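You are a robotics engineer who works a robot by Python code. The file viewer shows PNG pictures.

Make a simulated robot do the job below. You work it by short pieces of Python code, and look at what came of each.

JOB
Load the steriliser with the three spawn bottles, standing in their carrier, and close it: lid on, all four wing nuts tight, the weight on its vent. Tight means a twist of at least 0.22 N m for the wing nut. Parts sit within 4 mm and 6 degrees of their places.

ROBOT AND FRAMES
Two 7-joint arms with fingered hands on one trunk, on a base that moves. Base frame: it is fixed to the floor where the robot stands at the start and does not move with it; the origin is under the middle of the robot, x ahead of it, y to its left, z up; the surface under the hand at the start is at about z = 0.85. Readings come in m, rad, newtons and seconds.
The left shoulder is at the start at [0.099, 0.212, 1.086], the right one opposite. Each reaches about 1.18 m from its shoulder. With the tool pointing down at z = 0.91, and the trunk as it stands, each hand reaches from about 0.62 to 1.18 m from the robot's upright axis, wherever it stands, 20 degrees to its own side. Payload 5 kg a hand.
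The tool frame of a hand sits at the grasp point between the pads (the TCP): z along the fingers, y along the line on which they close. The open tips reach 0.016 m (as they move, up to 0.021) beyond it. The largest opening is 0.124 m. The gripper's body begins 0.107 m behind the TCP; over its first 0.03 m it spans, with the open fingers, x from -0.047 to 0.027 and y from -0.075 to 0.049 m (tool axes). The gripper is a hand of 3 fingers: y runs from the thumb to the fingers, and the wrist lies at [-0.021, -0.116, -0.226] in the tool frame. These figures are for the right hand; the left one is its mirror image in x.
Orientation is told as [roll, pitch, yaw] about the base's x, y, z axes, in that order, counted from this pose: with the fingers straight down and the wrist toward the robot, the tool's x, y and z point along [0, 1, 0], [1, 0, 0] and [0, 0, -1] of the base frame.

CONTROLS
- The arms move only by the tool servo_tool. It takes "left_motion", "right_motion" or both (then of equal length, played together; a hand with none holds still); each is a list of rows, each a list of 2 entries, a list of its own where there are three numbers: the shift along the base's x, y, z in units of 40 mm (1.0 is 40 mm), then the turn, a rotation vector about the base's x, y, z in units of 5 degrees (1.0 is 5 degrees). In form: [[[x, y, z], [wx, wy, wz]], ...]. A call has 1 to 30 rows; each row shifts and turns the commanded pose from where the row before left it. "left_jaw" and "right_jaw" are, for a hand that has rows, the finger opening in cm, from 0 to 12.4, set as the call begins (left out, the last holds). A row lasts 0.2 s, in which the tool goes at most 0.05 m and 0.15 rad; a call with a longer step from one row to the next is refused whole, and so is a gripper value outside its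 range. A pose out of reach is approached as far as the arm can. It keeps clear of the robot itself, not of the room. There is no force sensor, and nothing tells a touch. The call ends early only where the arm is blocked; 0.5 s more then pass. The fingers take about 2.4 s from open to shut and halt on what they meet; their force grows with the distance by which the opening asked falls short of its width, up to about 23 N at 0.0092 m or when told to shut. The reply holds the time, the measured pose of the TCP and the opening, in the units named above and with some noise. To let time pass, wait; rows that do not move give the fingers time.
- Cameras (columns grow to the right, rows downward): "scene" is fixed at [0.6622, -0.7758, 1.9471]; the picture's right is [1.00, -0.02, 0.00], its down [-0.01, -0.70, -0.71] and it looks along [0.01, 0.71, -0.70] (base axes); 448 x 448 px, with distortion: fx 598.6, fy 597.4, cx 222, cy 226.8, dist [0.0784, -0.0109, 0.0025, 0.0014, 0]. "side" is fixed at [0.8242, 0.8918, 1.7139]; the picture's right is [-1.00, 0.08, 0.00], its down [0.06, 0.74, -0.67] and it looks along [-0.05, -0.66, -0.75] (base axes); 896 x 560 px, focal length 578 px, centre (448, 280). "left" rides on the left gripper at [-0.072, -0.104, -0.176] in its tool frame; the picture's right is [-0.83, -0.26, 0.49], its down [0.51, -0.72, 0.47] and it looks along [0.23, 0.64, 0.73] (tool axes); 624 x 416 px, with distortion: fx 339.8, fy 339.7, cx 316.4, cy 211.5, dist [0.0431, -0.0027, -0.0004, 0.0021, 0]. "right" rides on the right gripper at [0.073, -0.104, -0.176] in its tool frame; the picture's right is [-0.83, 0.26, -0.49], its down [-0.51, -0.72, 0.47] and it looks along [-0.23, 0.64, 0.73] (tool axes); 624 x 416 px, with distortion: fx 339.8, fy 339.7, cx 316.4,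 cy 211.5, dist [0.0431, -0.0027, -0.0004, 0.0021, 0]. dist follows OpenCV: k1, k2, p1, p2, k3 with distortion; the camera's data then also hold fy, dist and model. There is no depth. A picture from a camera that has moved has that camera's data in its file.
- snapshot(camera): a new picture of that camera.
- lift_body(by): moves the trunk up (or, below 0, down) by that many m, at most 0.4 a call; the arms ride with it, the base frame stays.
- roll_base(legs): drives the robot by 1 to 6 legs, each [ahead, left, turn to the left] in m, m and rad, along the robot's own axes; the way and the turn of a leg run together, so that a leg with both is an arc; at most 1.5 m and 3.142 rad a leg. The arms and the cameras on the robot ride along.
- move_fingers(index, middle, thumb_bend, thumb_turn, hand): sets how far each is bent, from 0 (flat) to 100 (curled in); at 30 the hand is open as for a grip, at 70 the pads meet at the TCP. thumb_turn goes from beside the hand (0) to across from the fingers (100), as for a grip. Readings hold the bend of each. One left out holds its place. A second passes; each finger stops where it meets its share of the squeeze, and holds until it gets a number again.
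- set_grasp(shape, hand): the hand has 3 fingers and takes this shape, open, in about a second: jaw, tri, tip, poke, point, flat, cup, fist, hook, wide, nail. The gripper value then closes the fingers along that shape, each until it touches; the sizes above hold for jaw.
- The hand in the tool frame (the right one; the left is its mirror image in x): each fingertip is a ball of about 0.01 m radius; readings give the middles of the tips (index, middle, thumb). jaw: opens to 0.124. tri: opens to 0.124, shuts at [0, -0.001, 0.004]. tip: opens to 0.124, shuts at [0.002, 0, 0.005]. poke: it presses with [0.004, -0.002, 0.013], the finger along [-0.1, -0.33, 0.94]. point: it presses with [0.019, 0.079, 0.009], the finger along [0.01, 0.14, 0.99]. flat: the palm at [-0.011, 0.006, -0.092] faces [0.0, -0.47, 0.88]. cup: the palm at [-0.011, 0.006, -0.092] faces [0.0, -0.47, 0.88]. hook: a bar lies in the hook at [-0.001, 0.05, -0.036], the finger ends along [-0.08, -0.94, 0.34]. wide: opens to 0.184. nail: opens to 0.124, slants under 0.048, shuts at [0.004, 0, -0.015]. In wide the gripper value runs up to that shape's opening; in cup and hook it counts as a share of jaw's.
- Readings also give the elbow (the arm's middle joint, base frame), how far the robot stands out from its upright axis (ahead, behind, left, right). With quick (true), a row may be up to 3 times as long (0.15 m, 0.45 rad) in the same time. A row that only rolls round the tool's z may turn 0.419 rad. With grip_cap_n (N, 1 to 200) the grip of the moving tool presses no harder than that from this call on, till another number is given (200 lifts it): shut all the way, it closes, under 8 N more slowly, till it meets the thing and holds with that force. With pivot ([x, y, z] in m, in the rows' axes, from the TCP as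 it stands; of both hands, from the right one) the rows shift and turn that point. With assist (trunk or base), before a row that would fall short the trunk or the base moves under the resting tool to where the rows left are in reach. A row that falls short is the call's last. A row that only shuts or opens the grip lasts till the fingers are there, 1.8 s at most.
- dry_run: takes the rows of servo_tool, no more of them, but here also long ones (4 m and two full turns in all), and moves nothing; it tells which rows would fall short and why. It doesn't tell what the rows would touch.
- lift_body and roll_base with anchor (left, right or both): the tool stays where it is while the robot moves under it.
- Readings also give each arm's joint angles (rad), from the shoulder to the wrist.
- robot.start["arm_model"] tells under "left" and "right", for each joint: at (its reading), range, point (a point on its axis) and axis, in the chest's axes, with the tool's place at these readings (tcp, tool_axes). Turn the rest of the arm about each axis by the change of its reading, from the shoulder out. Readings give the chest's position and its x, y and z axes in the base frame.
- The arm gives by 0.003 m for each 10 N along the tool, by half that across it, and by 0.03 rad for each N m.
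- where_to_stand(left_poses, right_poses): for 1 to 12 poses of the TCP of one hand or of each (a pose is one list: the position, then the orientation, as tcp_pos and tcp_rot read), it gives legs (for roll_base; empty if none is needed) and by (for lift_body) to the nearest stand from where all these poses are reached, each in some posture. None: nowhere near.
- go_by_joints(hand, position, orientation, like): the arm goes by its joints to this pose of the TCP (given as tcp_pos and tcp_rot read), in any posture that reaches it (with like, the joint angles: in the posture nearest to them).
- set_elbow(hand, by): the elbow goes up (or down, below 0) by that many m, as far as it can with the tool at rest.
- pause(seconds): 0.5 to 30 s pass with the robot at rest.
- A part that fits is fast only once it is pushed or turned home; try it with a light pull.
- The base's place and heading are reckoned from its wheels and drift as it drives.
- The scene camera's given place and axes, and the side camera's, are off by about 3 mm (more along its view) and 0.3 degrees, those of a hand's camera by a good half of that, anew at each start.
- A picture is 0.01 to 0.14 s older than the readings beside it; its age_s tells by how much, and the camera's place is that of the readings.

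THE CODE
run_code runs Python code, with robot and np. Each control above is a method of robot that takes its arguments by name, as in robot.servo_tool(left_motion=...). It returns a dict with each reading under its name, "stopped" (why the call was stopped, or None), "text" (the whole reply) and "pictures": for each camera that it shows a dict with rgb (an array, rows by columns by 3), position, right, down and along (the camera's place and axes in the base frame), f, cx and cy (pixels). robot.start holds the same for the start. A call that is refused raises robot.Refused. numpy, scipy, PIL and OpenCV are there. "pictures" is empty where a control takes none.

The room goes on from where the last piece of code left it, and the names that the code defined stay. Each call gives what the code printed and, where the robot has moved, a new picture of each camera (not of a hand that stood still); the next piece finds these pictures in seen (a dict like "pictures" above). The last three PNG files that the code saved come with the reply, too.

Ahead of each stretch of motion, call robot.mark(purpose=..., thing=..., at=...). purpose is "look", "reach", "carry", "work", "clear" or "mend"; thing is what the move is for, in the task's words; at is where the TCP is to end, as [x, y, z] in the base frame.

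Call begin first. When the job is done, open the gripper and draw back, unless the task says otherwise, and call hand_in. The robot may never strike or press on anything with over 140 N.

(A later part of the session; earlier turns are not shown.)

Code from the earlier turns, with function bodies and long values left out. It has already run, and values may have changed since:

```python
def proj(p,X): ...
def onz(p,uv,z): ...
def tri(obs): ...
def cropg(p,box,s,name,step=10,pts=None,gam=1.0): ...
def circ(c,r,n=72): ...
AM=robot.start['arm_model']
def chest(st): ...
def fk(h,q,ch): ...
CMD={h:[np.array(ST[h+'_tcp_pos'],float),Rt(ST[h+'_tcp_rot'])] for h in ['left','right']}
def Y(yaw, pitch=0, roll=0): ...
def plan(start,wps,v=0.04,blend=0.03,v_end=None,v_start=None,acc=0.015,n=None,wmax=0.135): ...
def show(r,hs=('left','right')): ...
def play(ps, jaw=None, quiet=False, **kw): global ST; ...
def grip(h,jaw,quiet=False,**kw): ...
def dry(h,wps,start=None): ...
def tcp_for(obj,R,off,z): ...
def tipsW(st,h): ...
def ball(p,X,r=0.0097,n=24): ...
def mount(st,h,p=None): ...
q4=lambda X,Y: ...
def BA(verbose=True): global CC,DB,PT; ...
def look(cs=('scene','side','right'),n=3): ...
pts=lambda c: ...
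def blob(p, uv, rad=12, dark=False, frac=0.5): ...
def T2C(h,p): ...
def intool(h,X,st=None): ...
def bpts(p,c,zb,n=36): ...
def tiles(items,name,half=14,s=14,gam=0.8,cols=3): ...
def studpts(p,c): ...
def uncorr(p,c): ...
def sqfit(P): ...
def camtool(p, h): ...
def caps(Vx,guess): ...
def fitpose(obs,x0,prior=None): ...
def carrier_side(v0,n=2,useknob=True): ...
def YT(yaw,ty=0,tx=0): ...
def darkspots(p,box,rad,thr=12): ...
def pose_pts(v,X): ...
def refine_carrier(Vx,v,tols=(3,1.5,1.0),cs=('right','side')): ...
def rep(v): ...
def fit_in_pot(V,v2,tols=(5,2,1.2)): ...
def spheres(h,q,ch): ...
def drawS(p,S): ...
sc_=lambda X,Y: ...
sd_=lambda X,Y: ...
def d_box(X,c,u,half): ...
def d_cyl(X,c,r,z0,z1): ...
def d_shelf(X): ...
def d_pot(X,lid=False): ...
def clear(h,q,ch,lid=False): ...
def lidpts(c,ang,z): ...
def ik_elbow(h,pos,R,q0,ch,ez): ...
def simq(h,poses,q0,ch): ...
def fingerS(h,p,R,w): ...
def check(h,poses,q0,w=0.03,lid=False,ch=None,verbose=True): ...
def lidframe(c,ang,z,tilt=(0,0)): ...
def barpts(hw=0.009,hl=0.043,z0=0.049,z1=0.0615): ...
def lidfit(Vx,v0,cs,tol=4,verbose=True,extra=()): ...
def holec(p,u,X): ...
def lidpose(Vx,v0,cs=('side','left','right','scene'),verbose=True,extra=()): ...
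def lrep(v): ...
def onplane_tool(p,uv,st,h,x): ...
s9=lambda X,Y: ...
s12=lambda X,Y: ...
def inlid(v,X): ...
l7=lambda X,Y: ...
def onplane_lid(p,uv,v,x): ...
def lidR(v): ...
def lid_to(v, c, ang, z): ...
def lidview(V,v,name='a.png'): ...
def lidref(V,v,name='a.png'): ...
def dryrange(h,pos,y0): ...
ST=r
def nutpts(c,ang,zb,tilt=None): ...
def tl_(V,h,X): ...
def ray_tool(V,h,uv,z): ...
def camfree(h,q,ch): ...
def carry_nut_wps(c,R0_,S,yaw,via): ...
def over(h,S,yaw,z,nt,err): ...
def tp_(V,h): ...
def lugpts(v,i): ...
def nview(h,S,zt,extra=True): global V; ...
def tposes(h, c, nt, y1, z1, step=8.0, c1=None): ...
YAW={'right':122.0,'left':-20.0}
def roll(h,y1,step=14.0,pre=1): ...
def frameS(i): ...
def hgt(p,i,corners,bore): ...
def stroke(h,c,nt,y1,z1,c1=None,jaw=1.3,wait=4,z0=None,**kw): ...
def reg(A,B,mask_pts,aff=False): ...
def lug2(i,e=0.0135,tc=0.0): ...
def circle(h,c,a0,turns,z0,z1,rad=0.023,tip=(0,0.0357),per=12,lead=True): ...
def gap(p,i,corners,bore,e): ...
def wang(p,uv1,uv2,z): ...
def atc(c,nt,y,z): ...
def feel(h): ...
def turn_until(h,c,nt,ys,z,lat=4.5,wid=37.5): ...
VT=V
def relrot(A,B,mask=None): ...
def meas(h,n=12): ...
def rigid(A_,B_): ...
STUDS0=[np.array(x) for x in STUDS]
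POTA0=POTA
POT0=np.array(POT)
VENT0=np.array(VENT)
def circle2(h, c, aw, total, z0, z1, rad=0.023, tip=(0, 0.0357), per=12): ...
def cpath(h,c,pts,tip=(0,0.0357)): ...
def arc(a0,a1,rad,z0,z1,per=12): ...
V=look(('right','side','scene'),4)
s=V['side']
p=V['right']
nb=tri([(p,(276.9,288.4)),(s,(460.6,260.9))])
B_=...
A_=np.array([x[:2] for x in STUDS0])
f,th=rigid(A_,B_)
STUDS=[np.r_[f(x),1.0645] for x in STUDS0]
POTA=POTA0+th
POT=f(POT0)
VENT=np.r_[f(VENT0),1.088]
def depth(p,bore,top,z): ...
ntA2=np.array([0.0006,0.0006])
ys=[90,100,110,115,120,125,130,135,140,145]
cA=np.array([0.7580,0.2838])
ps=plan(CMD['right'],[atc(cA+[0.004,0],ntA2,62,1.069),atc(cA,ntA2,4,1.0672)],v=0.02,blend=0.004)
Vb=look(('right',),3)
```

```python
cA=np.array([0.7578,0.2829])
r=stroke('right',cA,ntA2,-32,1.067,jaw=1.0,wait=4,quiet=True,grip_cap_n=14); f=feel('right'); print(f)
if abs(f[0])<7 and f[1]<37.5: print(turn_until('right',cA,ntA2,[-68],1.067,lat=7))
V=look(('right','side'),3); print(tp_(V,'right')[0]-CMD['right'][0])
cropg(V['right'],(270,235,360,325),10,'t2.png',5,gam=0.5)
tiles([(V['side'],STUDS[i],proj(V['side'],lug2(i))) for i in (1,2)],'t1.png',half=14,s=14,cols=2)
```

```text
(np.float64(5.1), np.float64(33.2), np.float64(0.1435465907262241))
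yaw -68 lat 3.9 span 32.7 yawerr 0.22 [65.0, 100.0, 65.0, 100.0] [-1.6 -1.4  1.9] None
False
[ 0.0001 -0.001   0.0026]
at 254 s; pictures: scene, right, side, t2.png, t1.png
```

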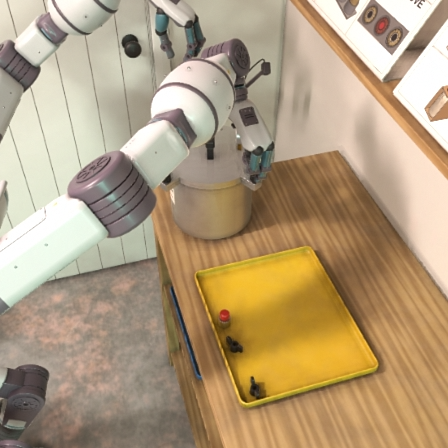

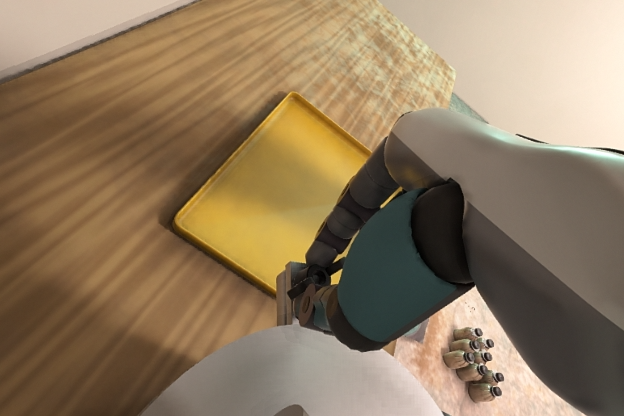

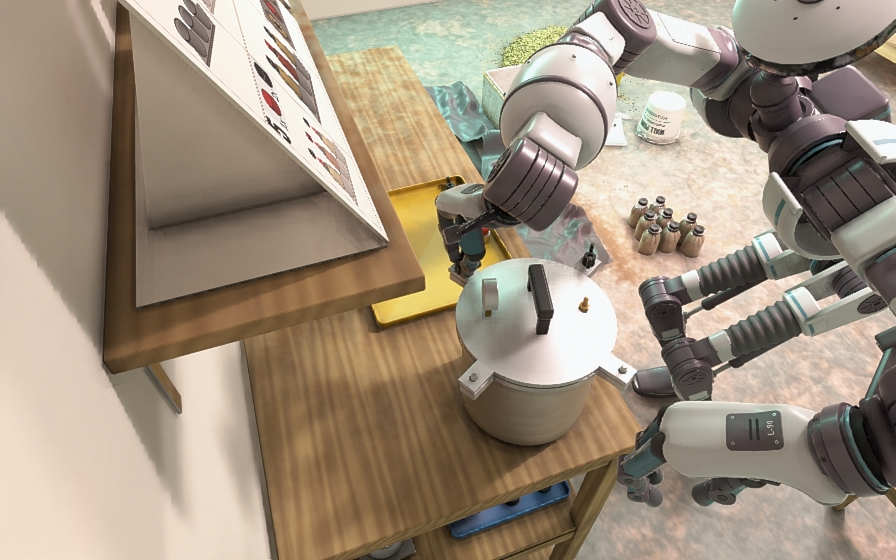

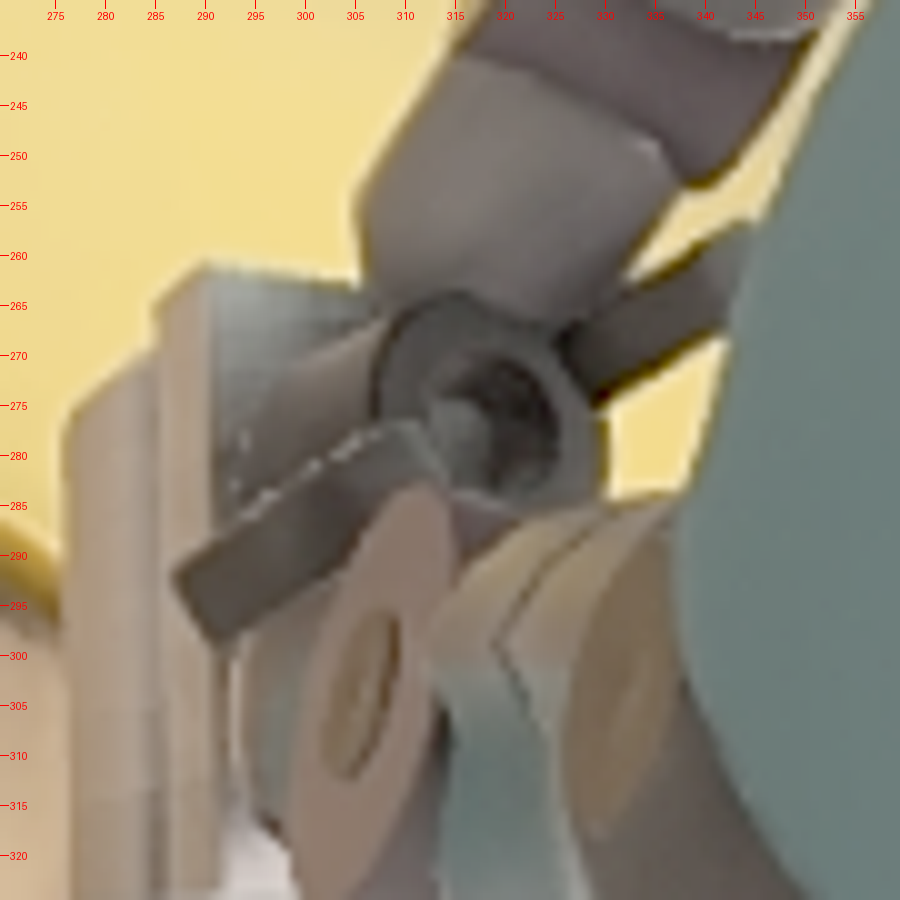

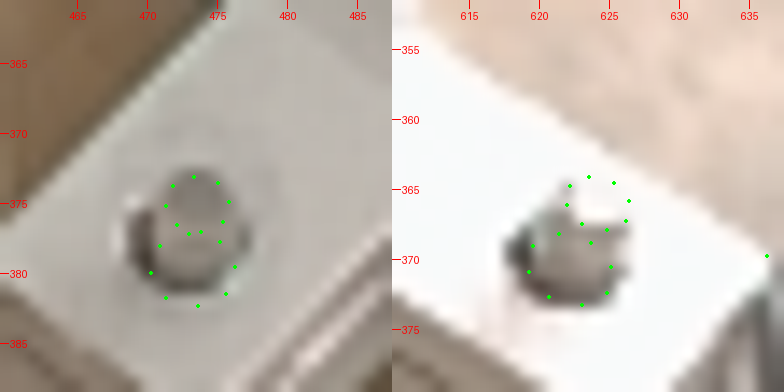

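```python
r=play({'right':roll('right',114)},{'right':5.0},quiet=True)
Vb=look(('right',),3)
r=stroke('right',cA,ntA2,72,1.0668,jaw=1.0,wait=4,quiet=True); f=feel('right'); print(f)
if abs(f[0])<7.5 and f[1]<37.5: print(turn_until('right',cA,ntA2,[36,0,-34,-68],1.0666,lat=7.5))
V=look(('right','side'),3); print(tp_(V,'right')[0]-CMD['right'][0])
cropg(Vb['right'],(270,235,360,325),8,'t0.png',5,gam=0.5)
cropg(V['right'],(270,235,360,325),10,'t2.png',5,gam=0.5)
tiles([(V['side'],STUDS[i],proj(V['side'],lug2(i))) for i in (1,2,3)],'t1.png',half=14,s=14,cols=3)
```

```text
(np.float64(4.999999999999999), np.float64(32.1), np.float64(0.13538640697063897))
yaw 36 lat 3.8 span 33.7 yawerr 0.10 [66.0, 100.0, 65.0, 100.0] [ 0.3 -0.5  3.9] None
yaw 0 lat 3.8 span 33.7 yawerr 0.17 [67.0, 100.0, 65.0, 100.0] [-0.2 -1.1  3.8] None
yaw -34 lat 20.2 span 33.0 yawerr 1.74 [66.0, 96.0, 67.0, 100.0] [0.7 1.7 4.6] None
True
[0.0006 0.0022 0.0044]
at 267 s; pictures: scene, right, side, t0.png, t2.png, t1.png
```

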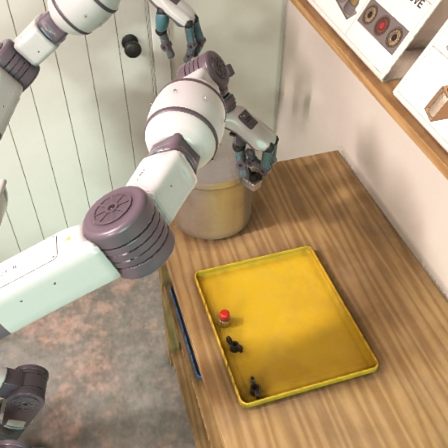

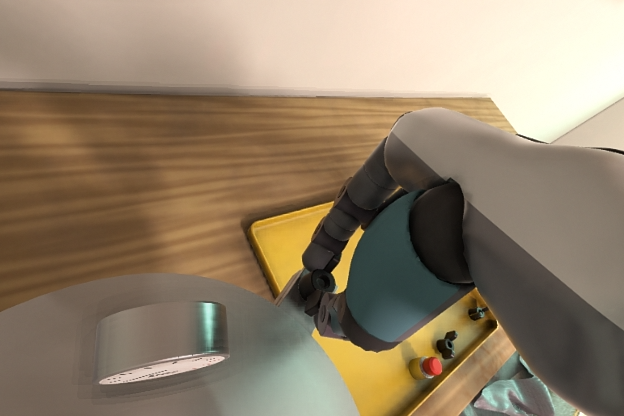

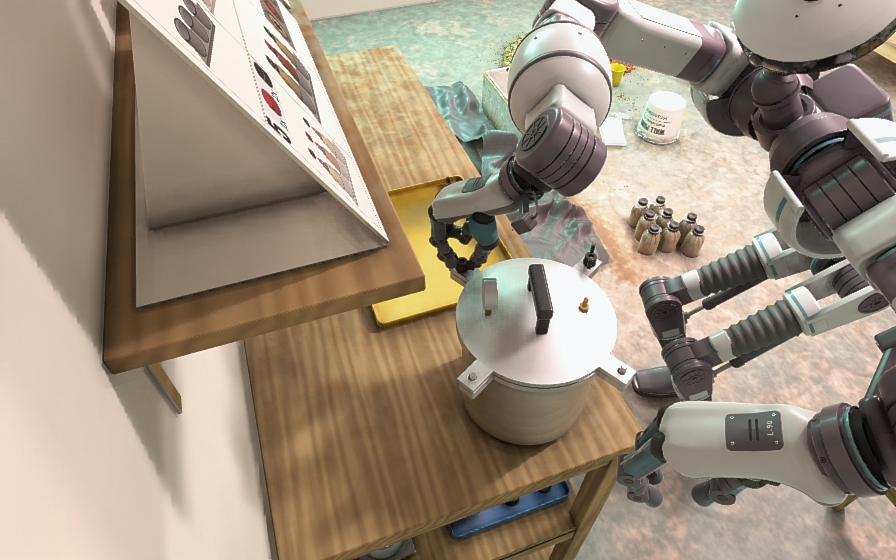

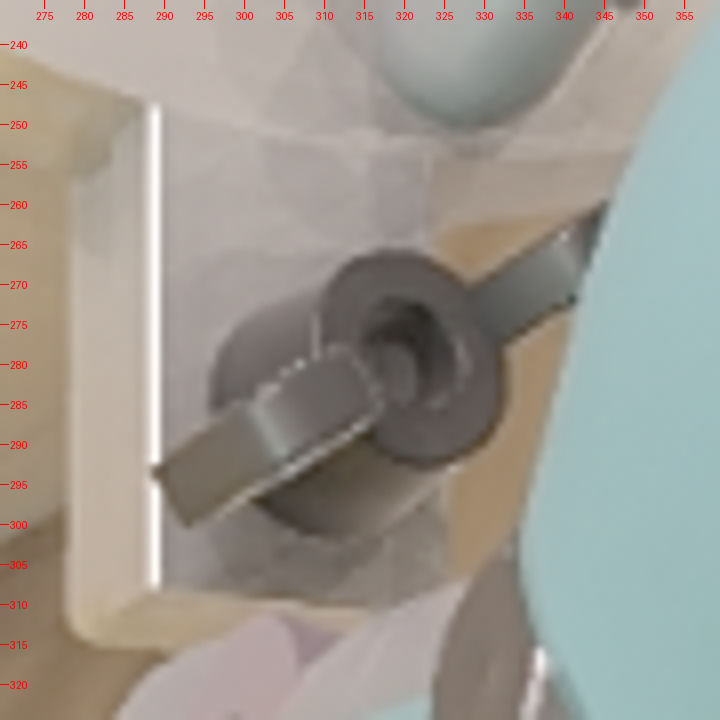

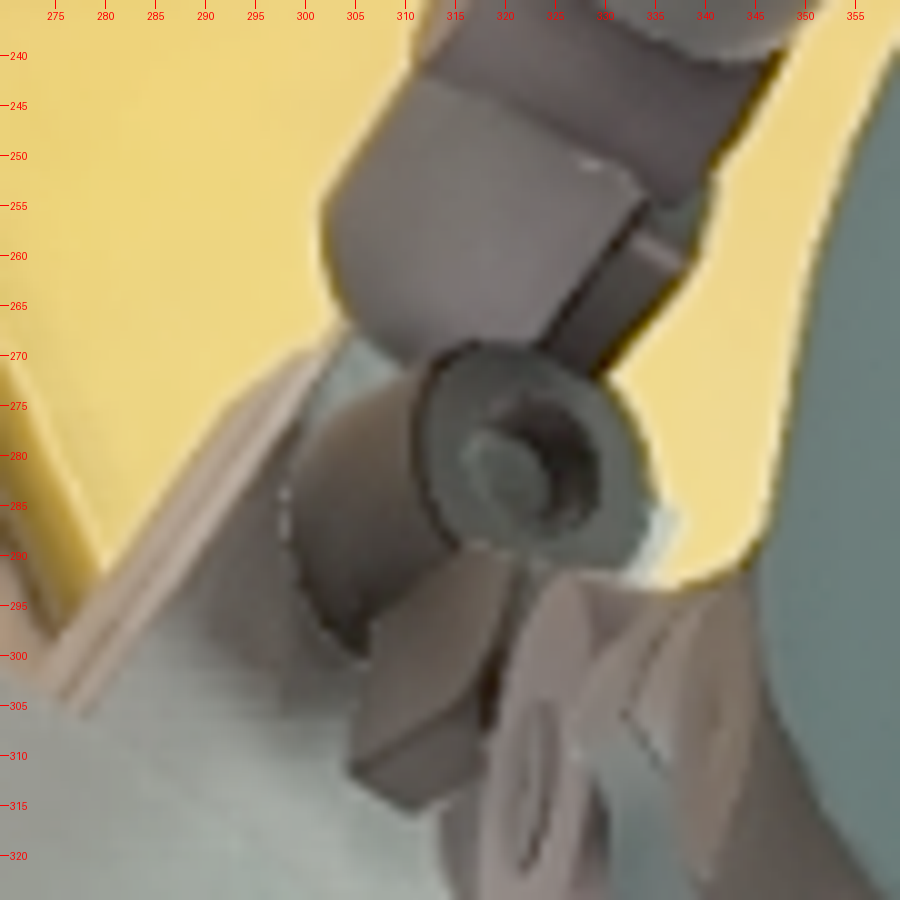

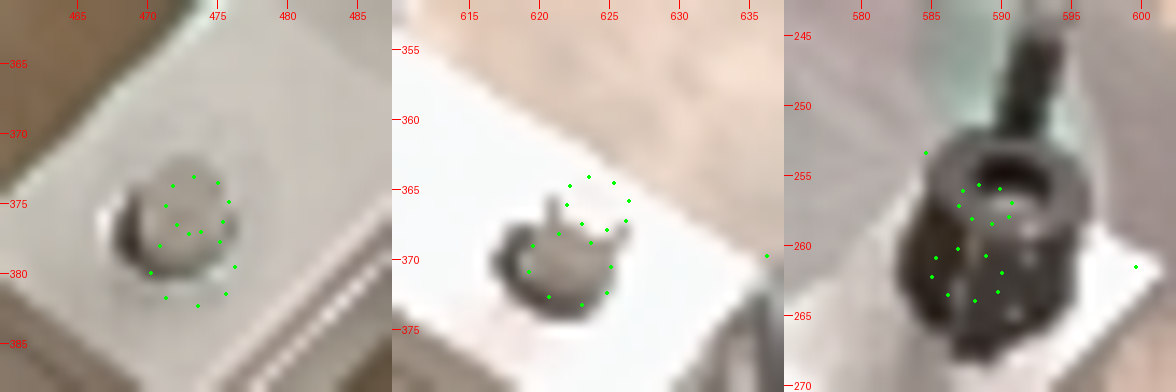

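```python
VAT=V
print('wing A',wang(V['right'],(337.5,254.5),(316,301),1.077))
print(ST['left_joint angles'],ST['left_elbow'],robot.start['right_tcp_pos'],robot.start['right_tcp_rot'])
p=V['right']
tiles([(p,(447,345)),(p,(478,312)),(p,(428,368))],'t1.png',half=22,s=11,cols=3,gam=0.6)
```

```text
wing A (np.float64(-40.5752351458121), np.float64(0.0374474121919359))
[2.911, 1.574, -1.632, 1.543, 1.775, -1.609, -0.302] [0.1263, 0.6891, 1.1066] [0.6646, -0.0621, 1.1971] [-0.001, 0.0, 0.001]
at 267 s; pictures: t1.png
```

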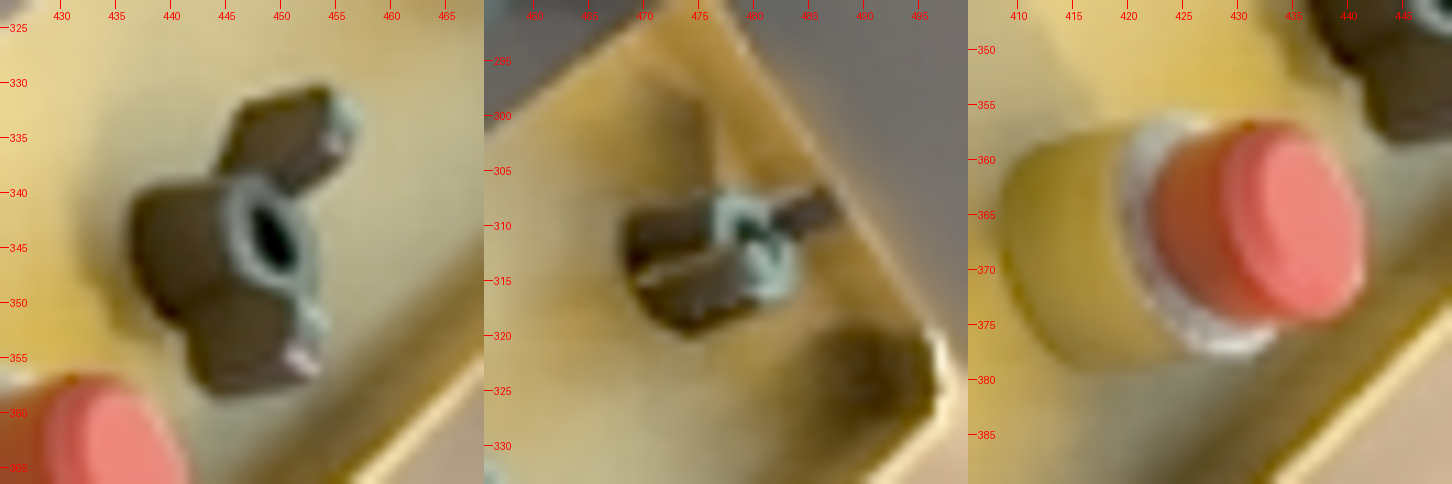

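```python
p=VAT['right']
print(onz(p,(449.2,344.2),0.8705), wang(p,(454.5,331),(452.5,356.5),0.879), onz(p,(479.7,311.5),0.8705), onz(p,(435.8,365.7),0.8935))
nA=np.array([0.7024,-0.0462,0.8705]); nB=np.array([0.738,-0.150,0.8705])
ch=chest(ST); ql=np.array(ST['left_joint angles'])
for nm,N,yw in (('nA',nA,0),('nB',nB,-34)):
    ps=plan(CMD['left'],[((0.62,0.45,1.19),Y(-20)),((0.67,0.15,1.15),Y(-15)),(N+[0,0,0.12],Y(yw)),(N,Y(yw))],v=0.045)
    q=check('left',ps,ql,w=0.03,lid=True)
    for ez in (1.1,1.2,1.3,1.4):
        q2,e=ik_elbow('left',N,Y(yw),q,ch,ez); S=spheres('left',q2,ch)
        print('  ez',ez,np.round(q2,2),round(e,4),fk('left',q2,ch)[2][3],min((round(d_pot(s_[0],True)-s_[1],3),s_[2]) for s_ in S))
print(np.array(AM['left']['range']).T)
```

```text
[ 0.7034 -0.0447  0.8705] (np.float64(-38.26198111223973), np.float64(0.04041963595205454)) [ 0.7403 -0.1467  0.8705] [0.6828 0.0225 0.8935]
ok True pot (np.float64(0.046), 'finger9') shelf (np.float64(0.19), 'hand4') end q [ 2.55  0.46 -1.93  2.04  1.09 -1.28  1.71] elbow [0.5214 0.3937 1.2257] rows 24
  ez 1.1 [ 2.24  0.51 -1.59  2.04  0.95 -1.54  1.55] 0.0 [0.5346 0.415  1.1   ] (np.float64(-0.025), 'elbow')
  ez 1.2 [ 2.49  0.48 -1.86  2.04  1.07 -1.34  1.68] 0.0 [0.5258 0.4014 1.2   ] (np.float64(0.036), 'elbow')
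  ez 1.3 [ 2.73  0.37 -2.13  2.04  1.16 -1.1   1.8 ] 0.0 [0.5031 0.3594 1.3   ] (np.float64(0.096), 'fore')
  ez 1.4 [ 2.97  0.18 -2.4   2.04  1.25 -0.8   1.94] 0.0 [0.4605 0.2764 1.3953] (np.float64(0.149), 'fore')
ok True pot (np.float64(0.018), 'elbow26') shelf (np.float64(0.19), 'hand4') end q [ 2.45  0.37 -1.84  1.82  1.19 -0.95  1.05] elbow [0.5471 0.3522 1.1887] rows 26
  ez 1.1 [ 2.23  0.4  -1.59  1.82  1.09 -1.14  0.95] 0.0 [0.5548 0.3642 1.1   ] (np.float64(-0.034), 'elbow')
  ez 1.2 [ 2.48  0.36 -1.87  1.82  1.2  -0.92  1.07] 0.0 [0.5453 0.3491 1.2   ] (np.float64(0.029), 'elbow')
  ez 1.3 [ 2.72  0.25 -2.16  1.82  1.31 -0.66  1.19] 0.0 [0.5195 0.3019 1.3   ] (np.float64(0.141), 'fore')
  ez 1.4 [ 2.97  0.01 -2.49  1.82  1.43 -0.3   1.34] 0.0 [0.4647 0.1972 1.3965] (np.float64(0.2), 'fore')
[[-1.1519 -0.4014 -2.5656  0.0349 -2.8623 -2.0071 -3.002 ]
 [ 2.9671  2.5656  2.5656  2.5133  2.8623  2.0071  3.002 ]]
at 267 s; pictures: none, as the robot has not moved
```

```python
p0=CMD['right'][0].copy(); pu=p0+[-0.0005,-0.001,0.001]
rel=[(p0,Y(-34)),(p0*0.7+pu*0.3,Y(-28)),(p0*0.4+pu*0.6,Y(-20)),(pu,Y(-12)),(pu+[0,0,0.002],Y(-4)),(pu+[0,0,0.012],Y(0)),(pu+[0,0,0.028],Y(2))]
psR=plan(rel[-1],[((0.757,0.275,1.125),Y(3)),((0.74,0.10,1.13),Y(3)),((0.70,-0.40,1.08),Y(0))],v=0.048,v_start=0.014)
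q=check('right',psR,np.array(ST['right_joint angles']),w=0.03,lid=True)
robot.mark(purpose='clear',thing='wing nut',at=[0.70,-0.40,1.08])
r=play({'right':rel+psR[1:]},{'right':3.0},grip_cap_n=200); YAW['right']=0
robot.mark(purpose='reach',thing='wing nut',at=nA.tolist())
ST=robot.set_grasp(shape='tip',hand='left')
psL=plan(CMD['left'],[((0.62,0.47,1.20),Y(-20)),((0.675,0.15,1.16),Y(-12)),((0.70,0.0,1.08),Y(-3))],v=0.048,v_end=0.012)
q=check('left',psL,np.array(ST['left_joint angles']),w=0.12,lid=True)
```

```text
ok True pot (np.float64(-0.001), 'finger0') shelf (np.float64(0.163), 'hand1') end q [ 2.57  1.3  -1.51  1.96  1.43 -1.41  0.67] elbow [ 0.2486 -0.6627  1.146 ] rows 18
t 272.2 stopped None
right [0.6999, -0.4001, 1.082] [-0.17  0.06  0.17] w 0.0275 err mm [-0.1 -0.1  2. ] q [2.539, 1.302, -1.48, 1.958, 1.421, -1.417, 0.661] elb [0.2483, -0.6616, 1.1438]
   tips [[0.0025, 0.0247, 0.0064], [-0.012, -0.0046, -0.0574], [0.0005, -0.0259, 0.0036]] [59.0, 93.0, 61.0, 100.0]
ok True pot (np.float64(0.044), 'finger8') shelf (np.float64(0.167), 'finger6') end q [ 2.78  0.59 -1.76  1.99  1.43 -1.35  1.37] elbow [0.4509 0.4494 1.3125] rows 18
at 273 s; pictures: scene, right, left, side
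```

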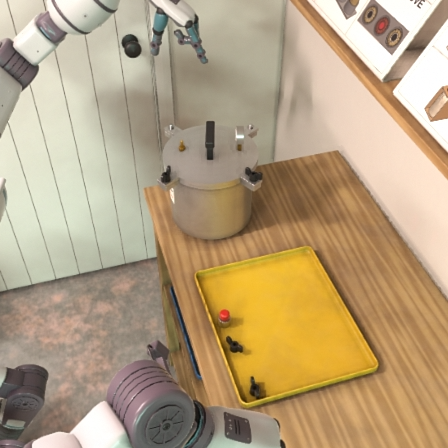

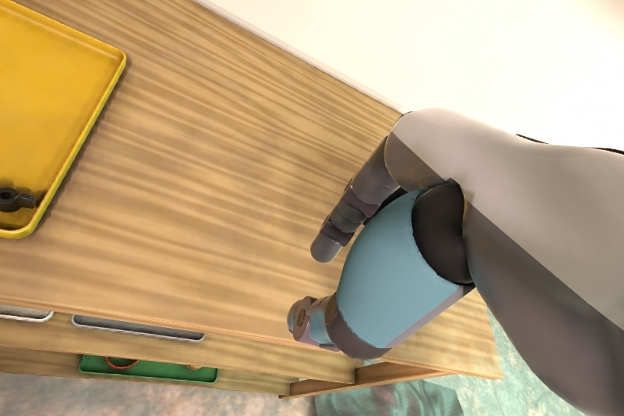

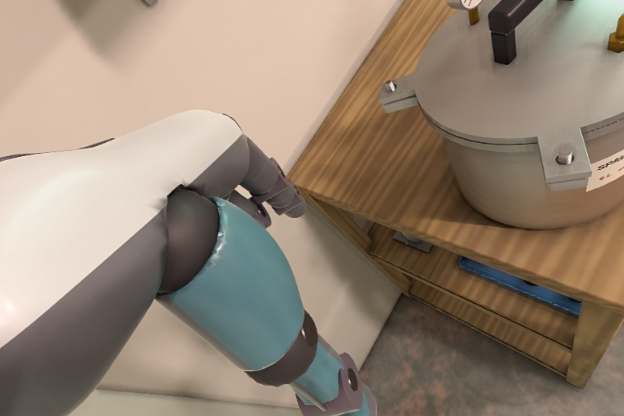

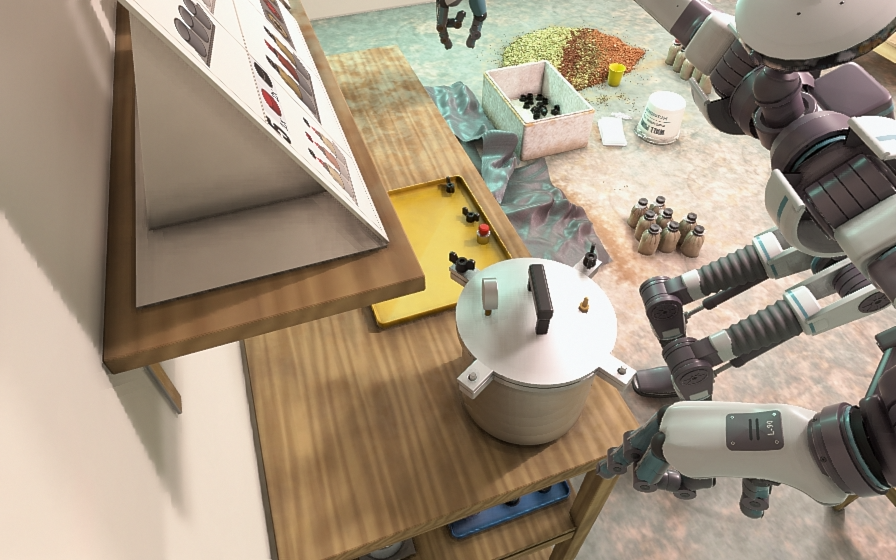

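```python
VREF=look(('left','side','scene'),4)
r=play({'left':psL},{'left':2.9}); YAW['left']=-3
V=look(('left',),3); print(tp_(V,'left')[0]-CMD['left'][0])
s=VREF['side']
tiles([(s,STUDS[i],proj(s,lug2(i))) for i in (1,2,3,0)]+[(VREF['left'],STUDS[i],proj(VREF['left'],lug2(i))) for i in (1,2)],'t1.png',half=16,s=14,cols=3)
```

```text
t 277.2 stopped None
left [0.7008, -0.001, 1.0797] [-0.11 -0.06 -2.92] w 0.0276 err mm [ 0.8 -1.  -0.3] q [2.527, 0.599, -1.463, 1.983, 1.306, -1.576, 1.326] elb [0.4927, 0.4533, 1.2207]
   tips [[-0.0019, 0.0236, 0.0044], [0.0123, -0.0042, -0.056], [-0.0002, -0.0244, 0.0032]] [60.0, 93.0, 61.0, 100.0]
[ 0.0018 -0.0017 -0.001 ]
at 277 s; pictures: scene, left, side, t1.png
```

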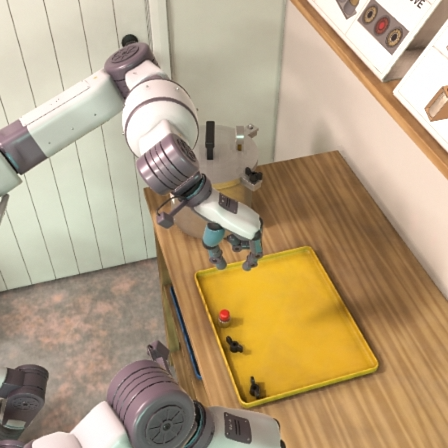

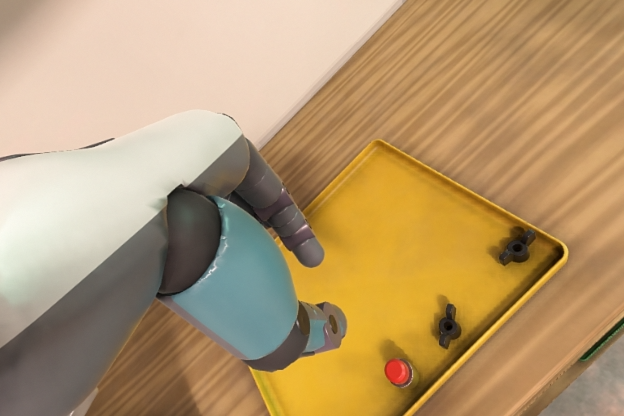

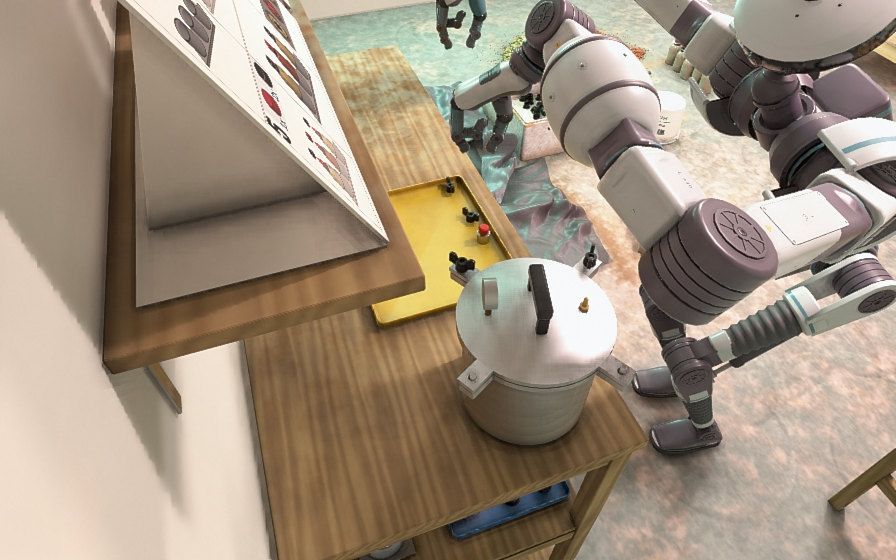

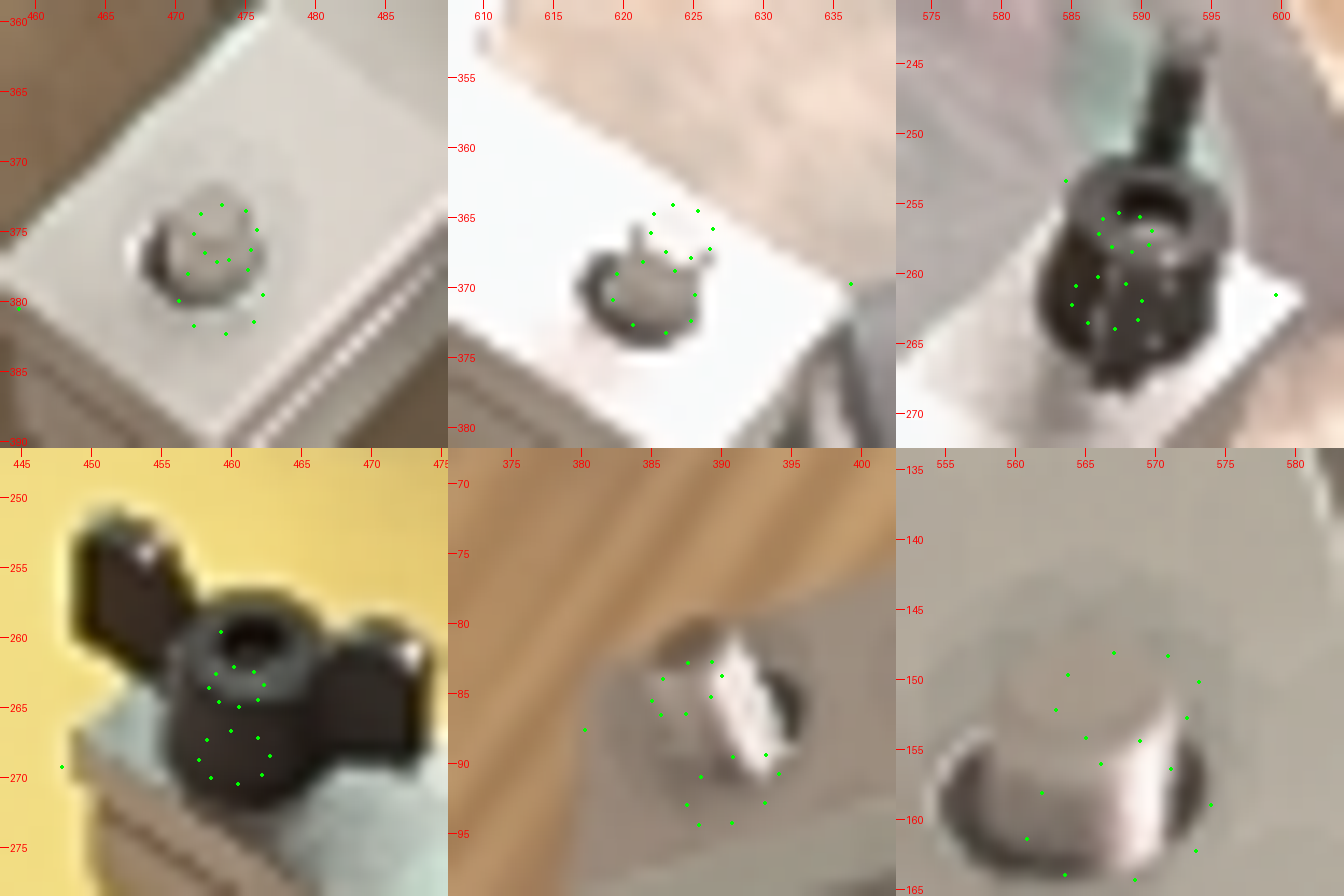

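```python
B_=np.array([onz(s,(461.3,260.3),1.0685)[:2],onz(s,(472.9,374.0),1.0645)[:2],onz(s,(623.6,366.0),1.0645)[:2],onz(s,(590.7,255.8),1.0685)[:2]])
f,th=rigid(np.array([x[:2] for x in STUDS0]),B_)
STUDS=[np.r_[f(x),1.0645] for x in STUDS0]; POTA=POTA0+th; POT=f(POT0); VENT=np.r_[f(VENT0),1.088]; SD=STUDS[3]; SA=STUDS[0]
print(STUDS,POTA,POT,VENT)
print('left cam: B',onz(VREF['left'],(387.8,82.3),1.0645),'C',onz(VREF['left'],(564.8,151),1.0645))
p=V['left']; VT0=V
tiles([(p,nA,proj(p,nutpts(nA,-41,0.8555))),(p,nB,proj(p,nutpts(nB,-77,0.8555))),(p,(399,372))],'t1.png',half=26,s=10,cols=3,gam=0.55)
ST=robot.set_elbow(hand='left',by=0.14); print(ST['left_elbow'],ST['left_joint angles'],ST['stopped'])
```

```text
rot -14.485879217541504 res [-0.0665  0.6105  0.283  -0.3801 -0.044   0.6862 -0.1725 -0.9165]
[array([0.7565, 0.2813, 1.0645]), array([0.7598, 0.4823, 1.0645]), array([0.5589, 0.4856, 1.0645]), array([0.5555, 0.2847, 1.0645])] -45.9558792175415 [0.6577 0.3835] [0.5877 0.3864 1.088 ]
left cam: B [0.7601 0.4815 1.0645] C [0.5591 0.4857 1.0645]
[0.4213, 0.4305, 1.3702] [2.957, 0.545, -1.97, 1.983, 1.525, -1.189, 1.386] None
at 279 s; pictures: scene, side, t1.png
```

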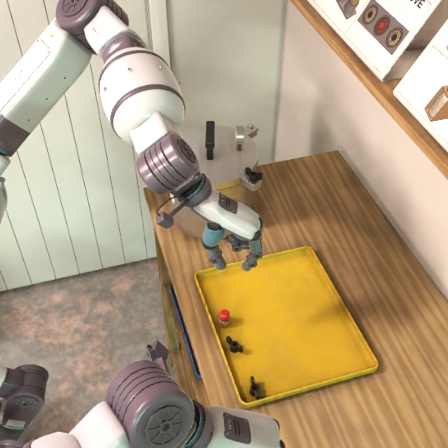

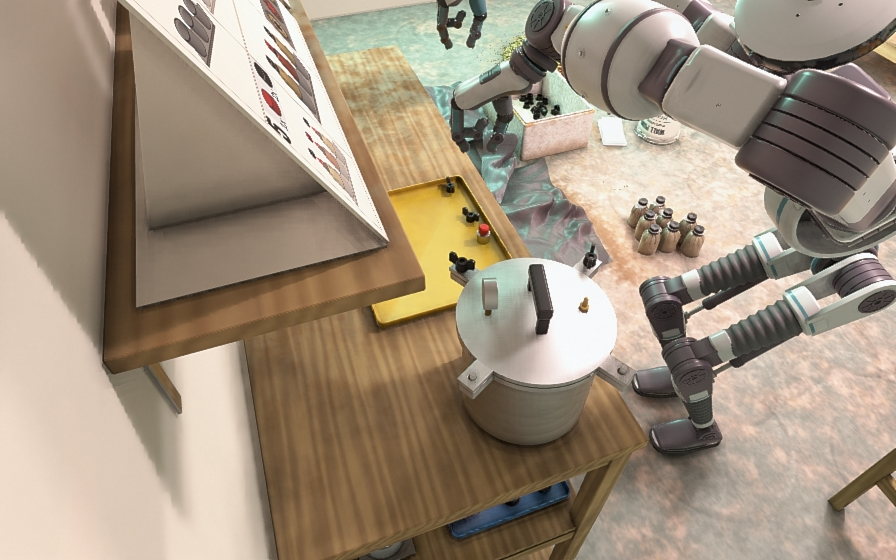

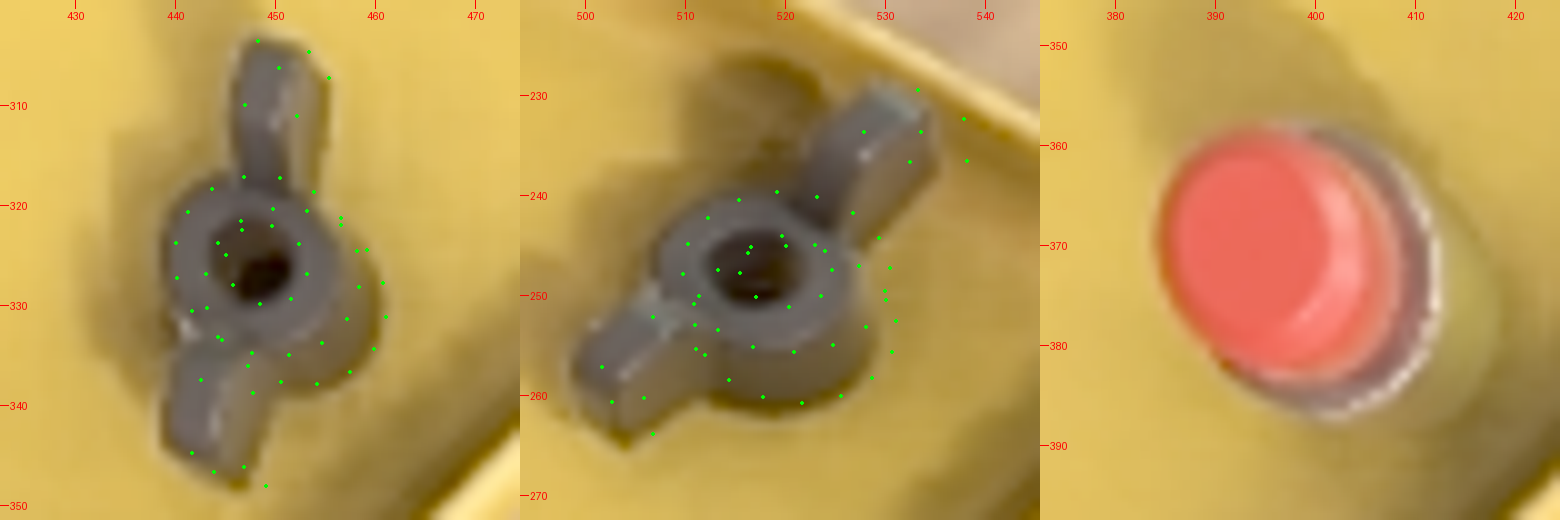

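```python
nA=onz(p,(447.4,325.7),0.8705); nB=onz(p,(516.7,247.1),0.8705); print(nA,nB)
print(wang(p,(449.5,304),(441,344.5),0.879),wang(p,(531.5,229.5),(500.3,258.5),0.879))
cropg(p,(420,215,580,385),6,'t1.png',10,gam=0.8,pts=proj(p,np.r_[circ(nA-[0,0,0.005],0.032,48),circ(nB-[0,0,0.005],0.032,48)]))
```

```text
[ 0.7031 -0.0449  0.8705] [ 0.7397 -0.1477  0.8705]
(np.float64(-43.53709763468241), np.float64(0.041527805741990706)) (np.float64(-75.33362784853333), np.float64(0.04269932209639849))
at 279 s; pictures: t1.png
```

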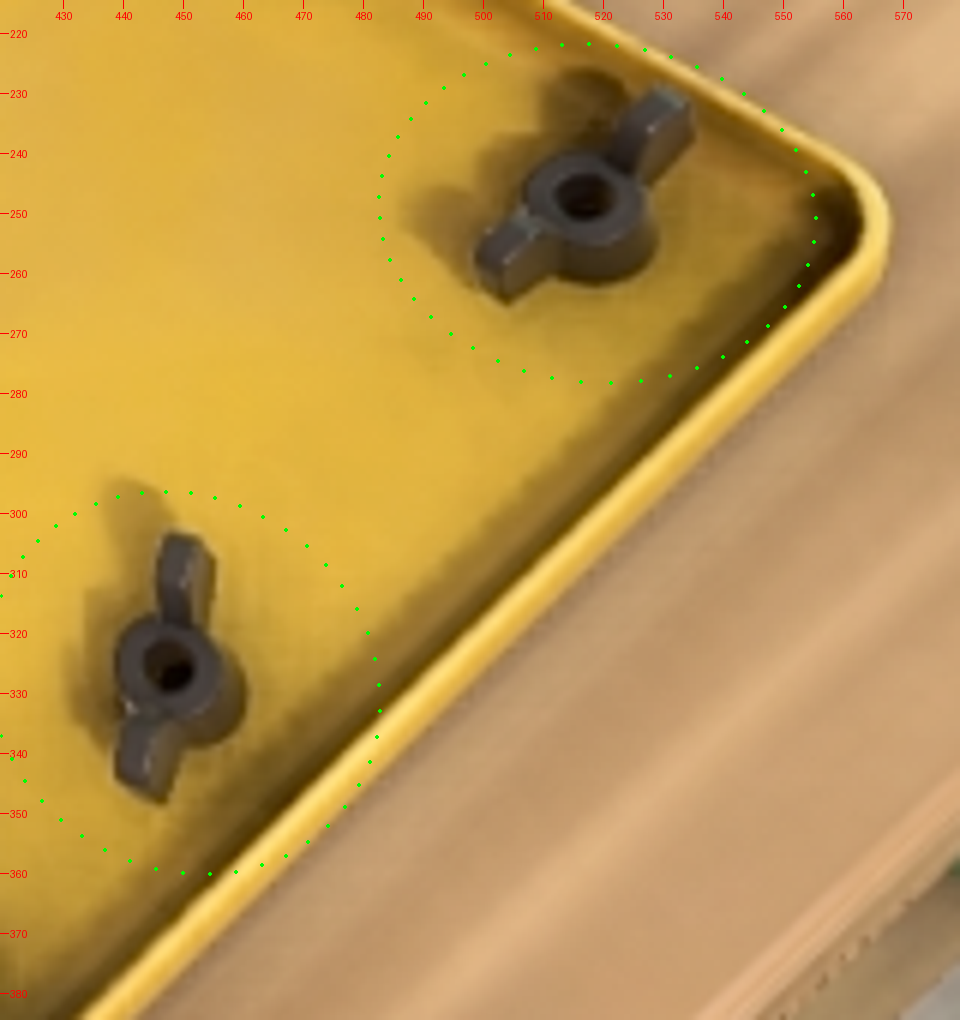

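```python
hv=atc(nA[:2]-[0.001,-0.001],[-0.0006,0.0008],-86,0.906)
ps=plan(CMD['left'],[(hv[0]+[0,0,0.05],Y(-72)),hv],v=0.04,v_start=0.012)
q=check('left',ps,np.array(ST['left_joint angles']),w=0.03,lid=True)
r=play({'left':ps},{'left':2.4}); YAW['left']=-86
V=look(('left',),4); print(tp_(V,'left')[0]-CMD['left'][0])
cropg(V['left'],(290,240,400,340),9,'t2.png',5,gam=0.6,pts=proj(V['left'],circ(nA,0.0045,12)))
S=spheres('left',np.array(ST['left_joint angles']),chest(ST)); print(min((round(d_pot(s_[0],True)-s_[1],3),s_[2]) for s_ in S))
```

```text
ok True pot (np.float64(0.018), 'fore14') shelf (np.float64(0.254), 'fore10') end q [ 2.4   0.62 -1.74  1.78  2.   -0.89 -0.47] elbow [0.5012 0.4601 1.1649] rows 14
t 282.0 stopped None
left [0.7042, -0.0441, 0.9068] [  0.46  -0.29 -85.94] w 0.0239 err mm [ 1.6 -1.   0.8] q [2.295, 0.63, -1.587, 1.787, 1.892, -0.983, -0.417] elb [0.5088, 0.4654, 1.1198]
   tips [[-0.0015, 0.0202, 0.0049], [0.0123, -0.0042, -0.056], [-0.0001, -0.0239, 0.0048]] [62.0, 93.0, 63.0, 100.0]
[ 0.0021 -0.0011  0.0002]
(np.float64(-0.015), 'fore')
at 282 s; pictures: scene, left, side, t2.png
```

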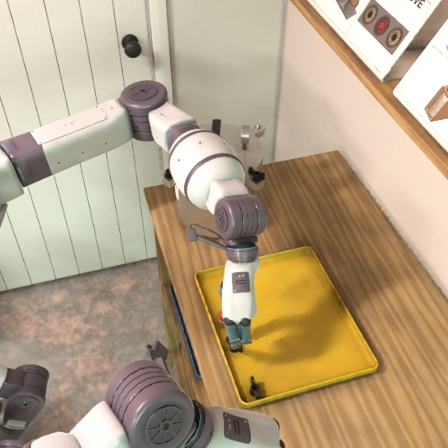

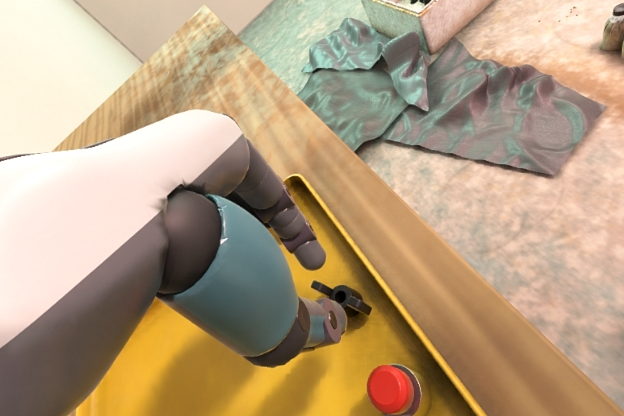

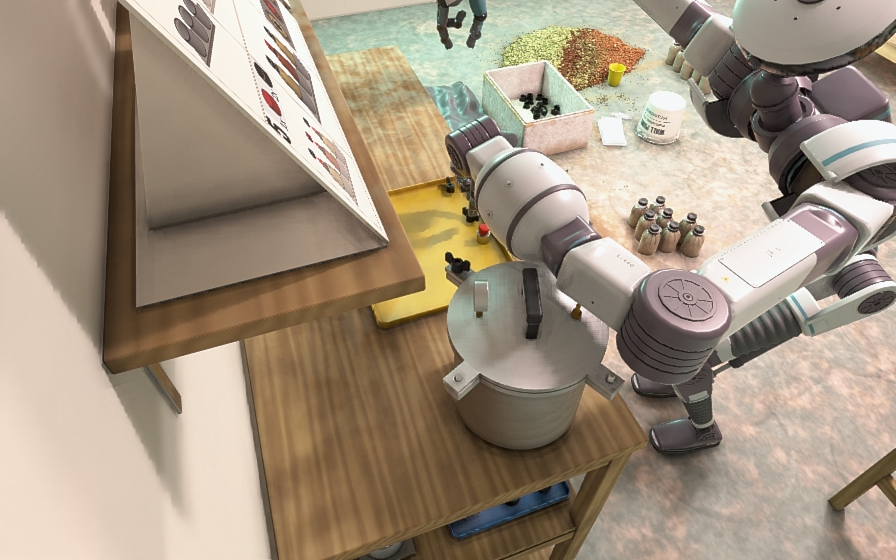

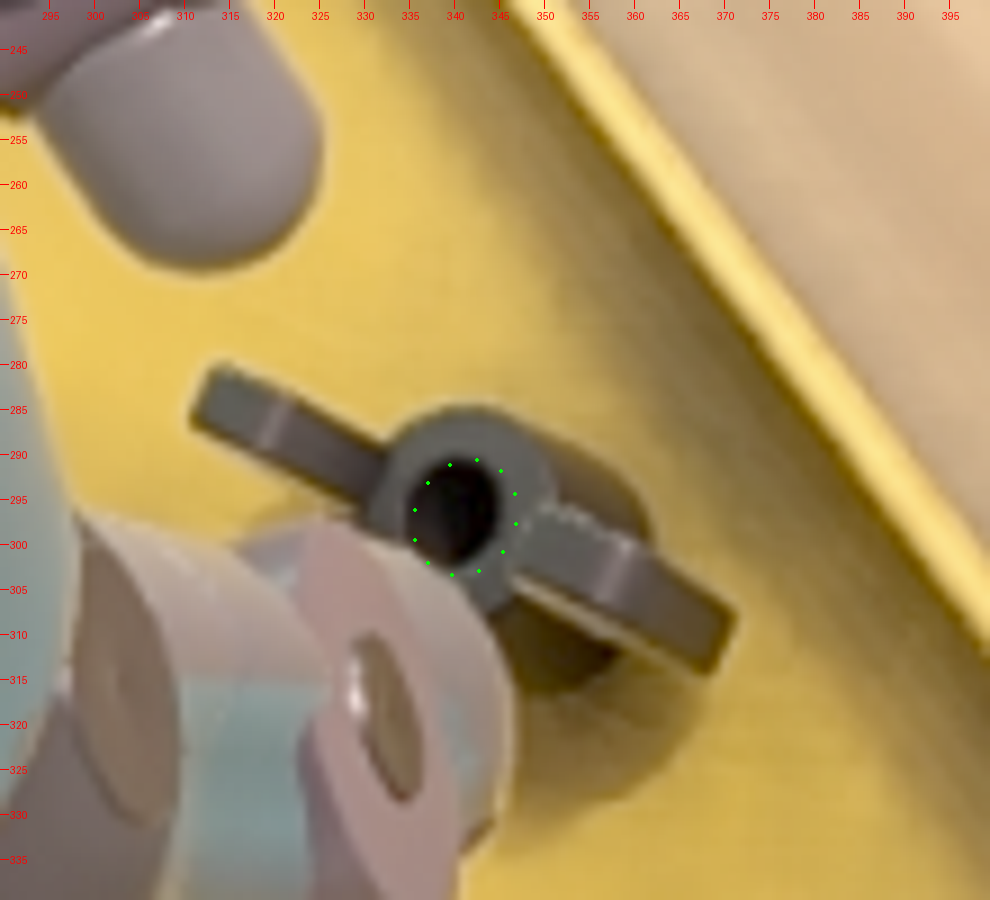

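```python
robot.mark(purpose='mend',thing='steriliser',at=CMD['left'][0].tolist())
ST=robot.set_elbow(hand='left',by=0.16); print(ST['left_elbow'],ST['left_joint angles'],ST['stopped'])
V=look(('left','side','scene'),4); s=V['side']
S=spheres('left',np.array(ST['left_joint angles']),chest(ST)); print(min((round(d_pot(s_[0],True)-s_[1],3),s_[2]) for s_ in S))
tiles([(s,(460,380)),(s,(610,379)),(s,(458,264)),(V['scene'],(169,177)),(V['scene'],(257,178)),(s,(577,312))],'t1.png',half=14,s=16,cols=3,gam=0.8)
```

```text
[0.4823, 0.4241, 1.2752] [2.721, 0.52, -2.147, 1.789, 2.396, -0.649, -0.707] None
(np.float64(0.069), 'fore')
at 284 s; pictures: scene, side, t1.png
```

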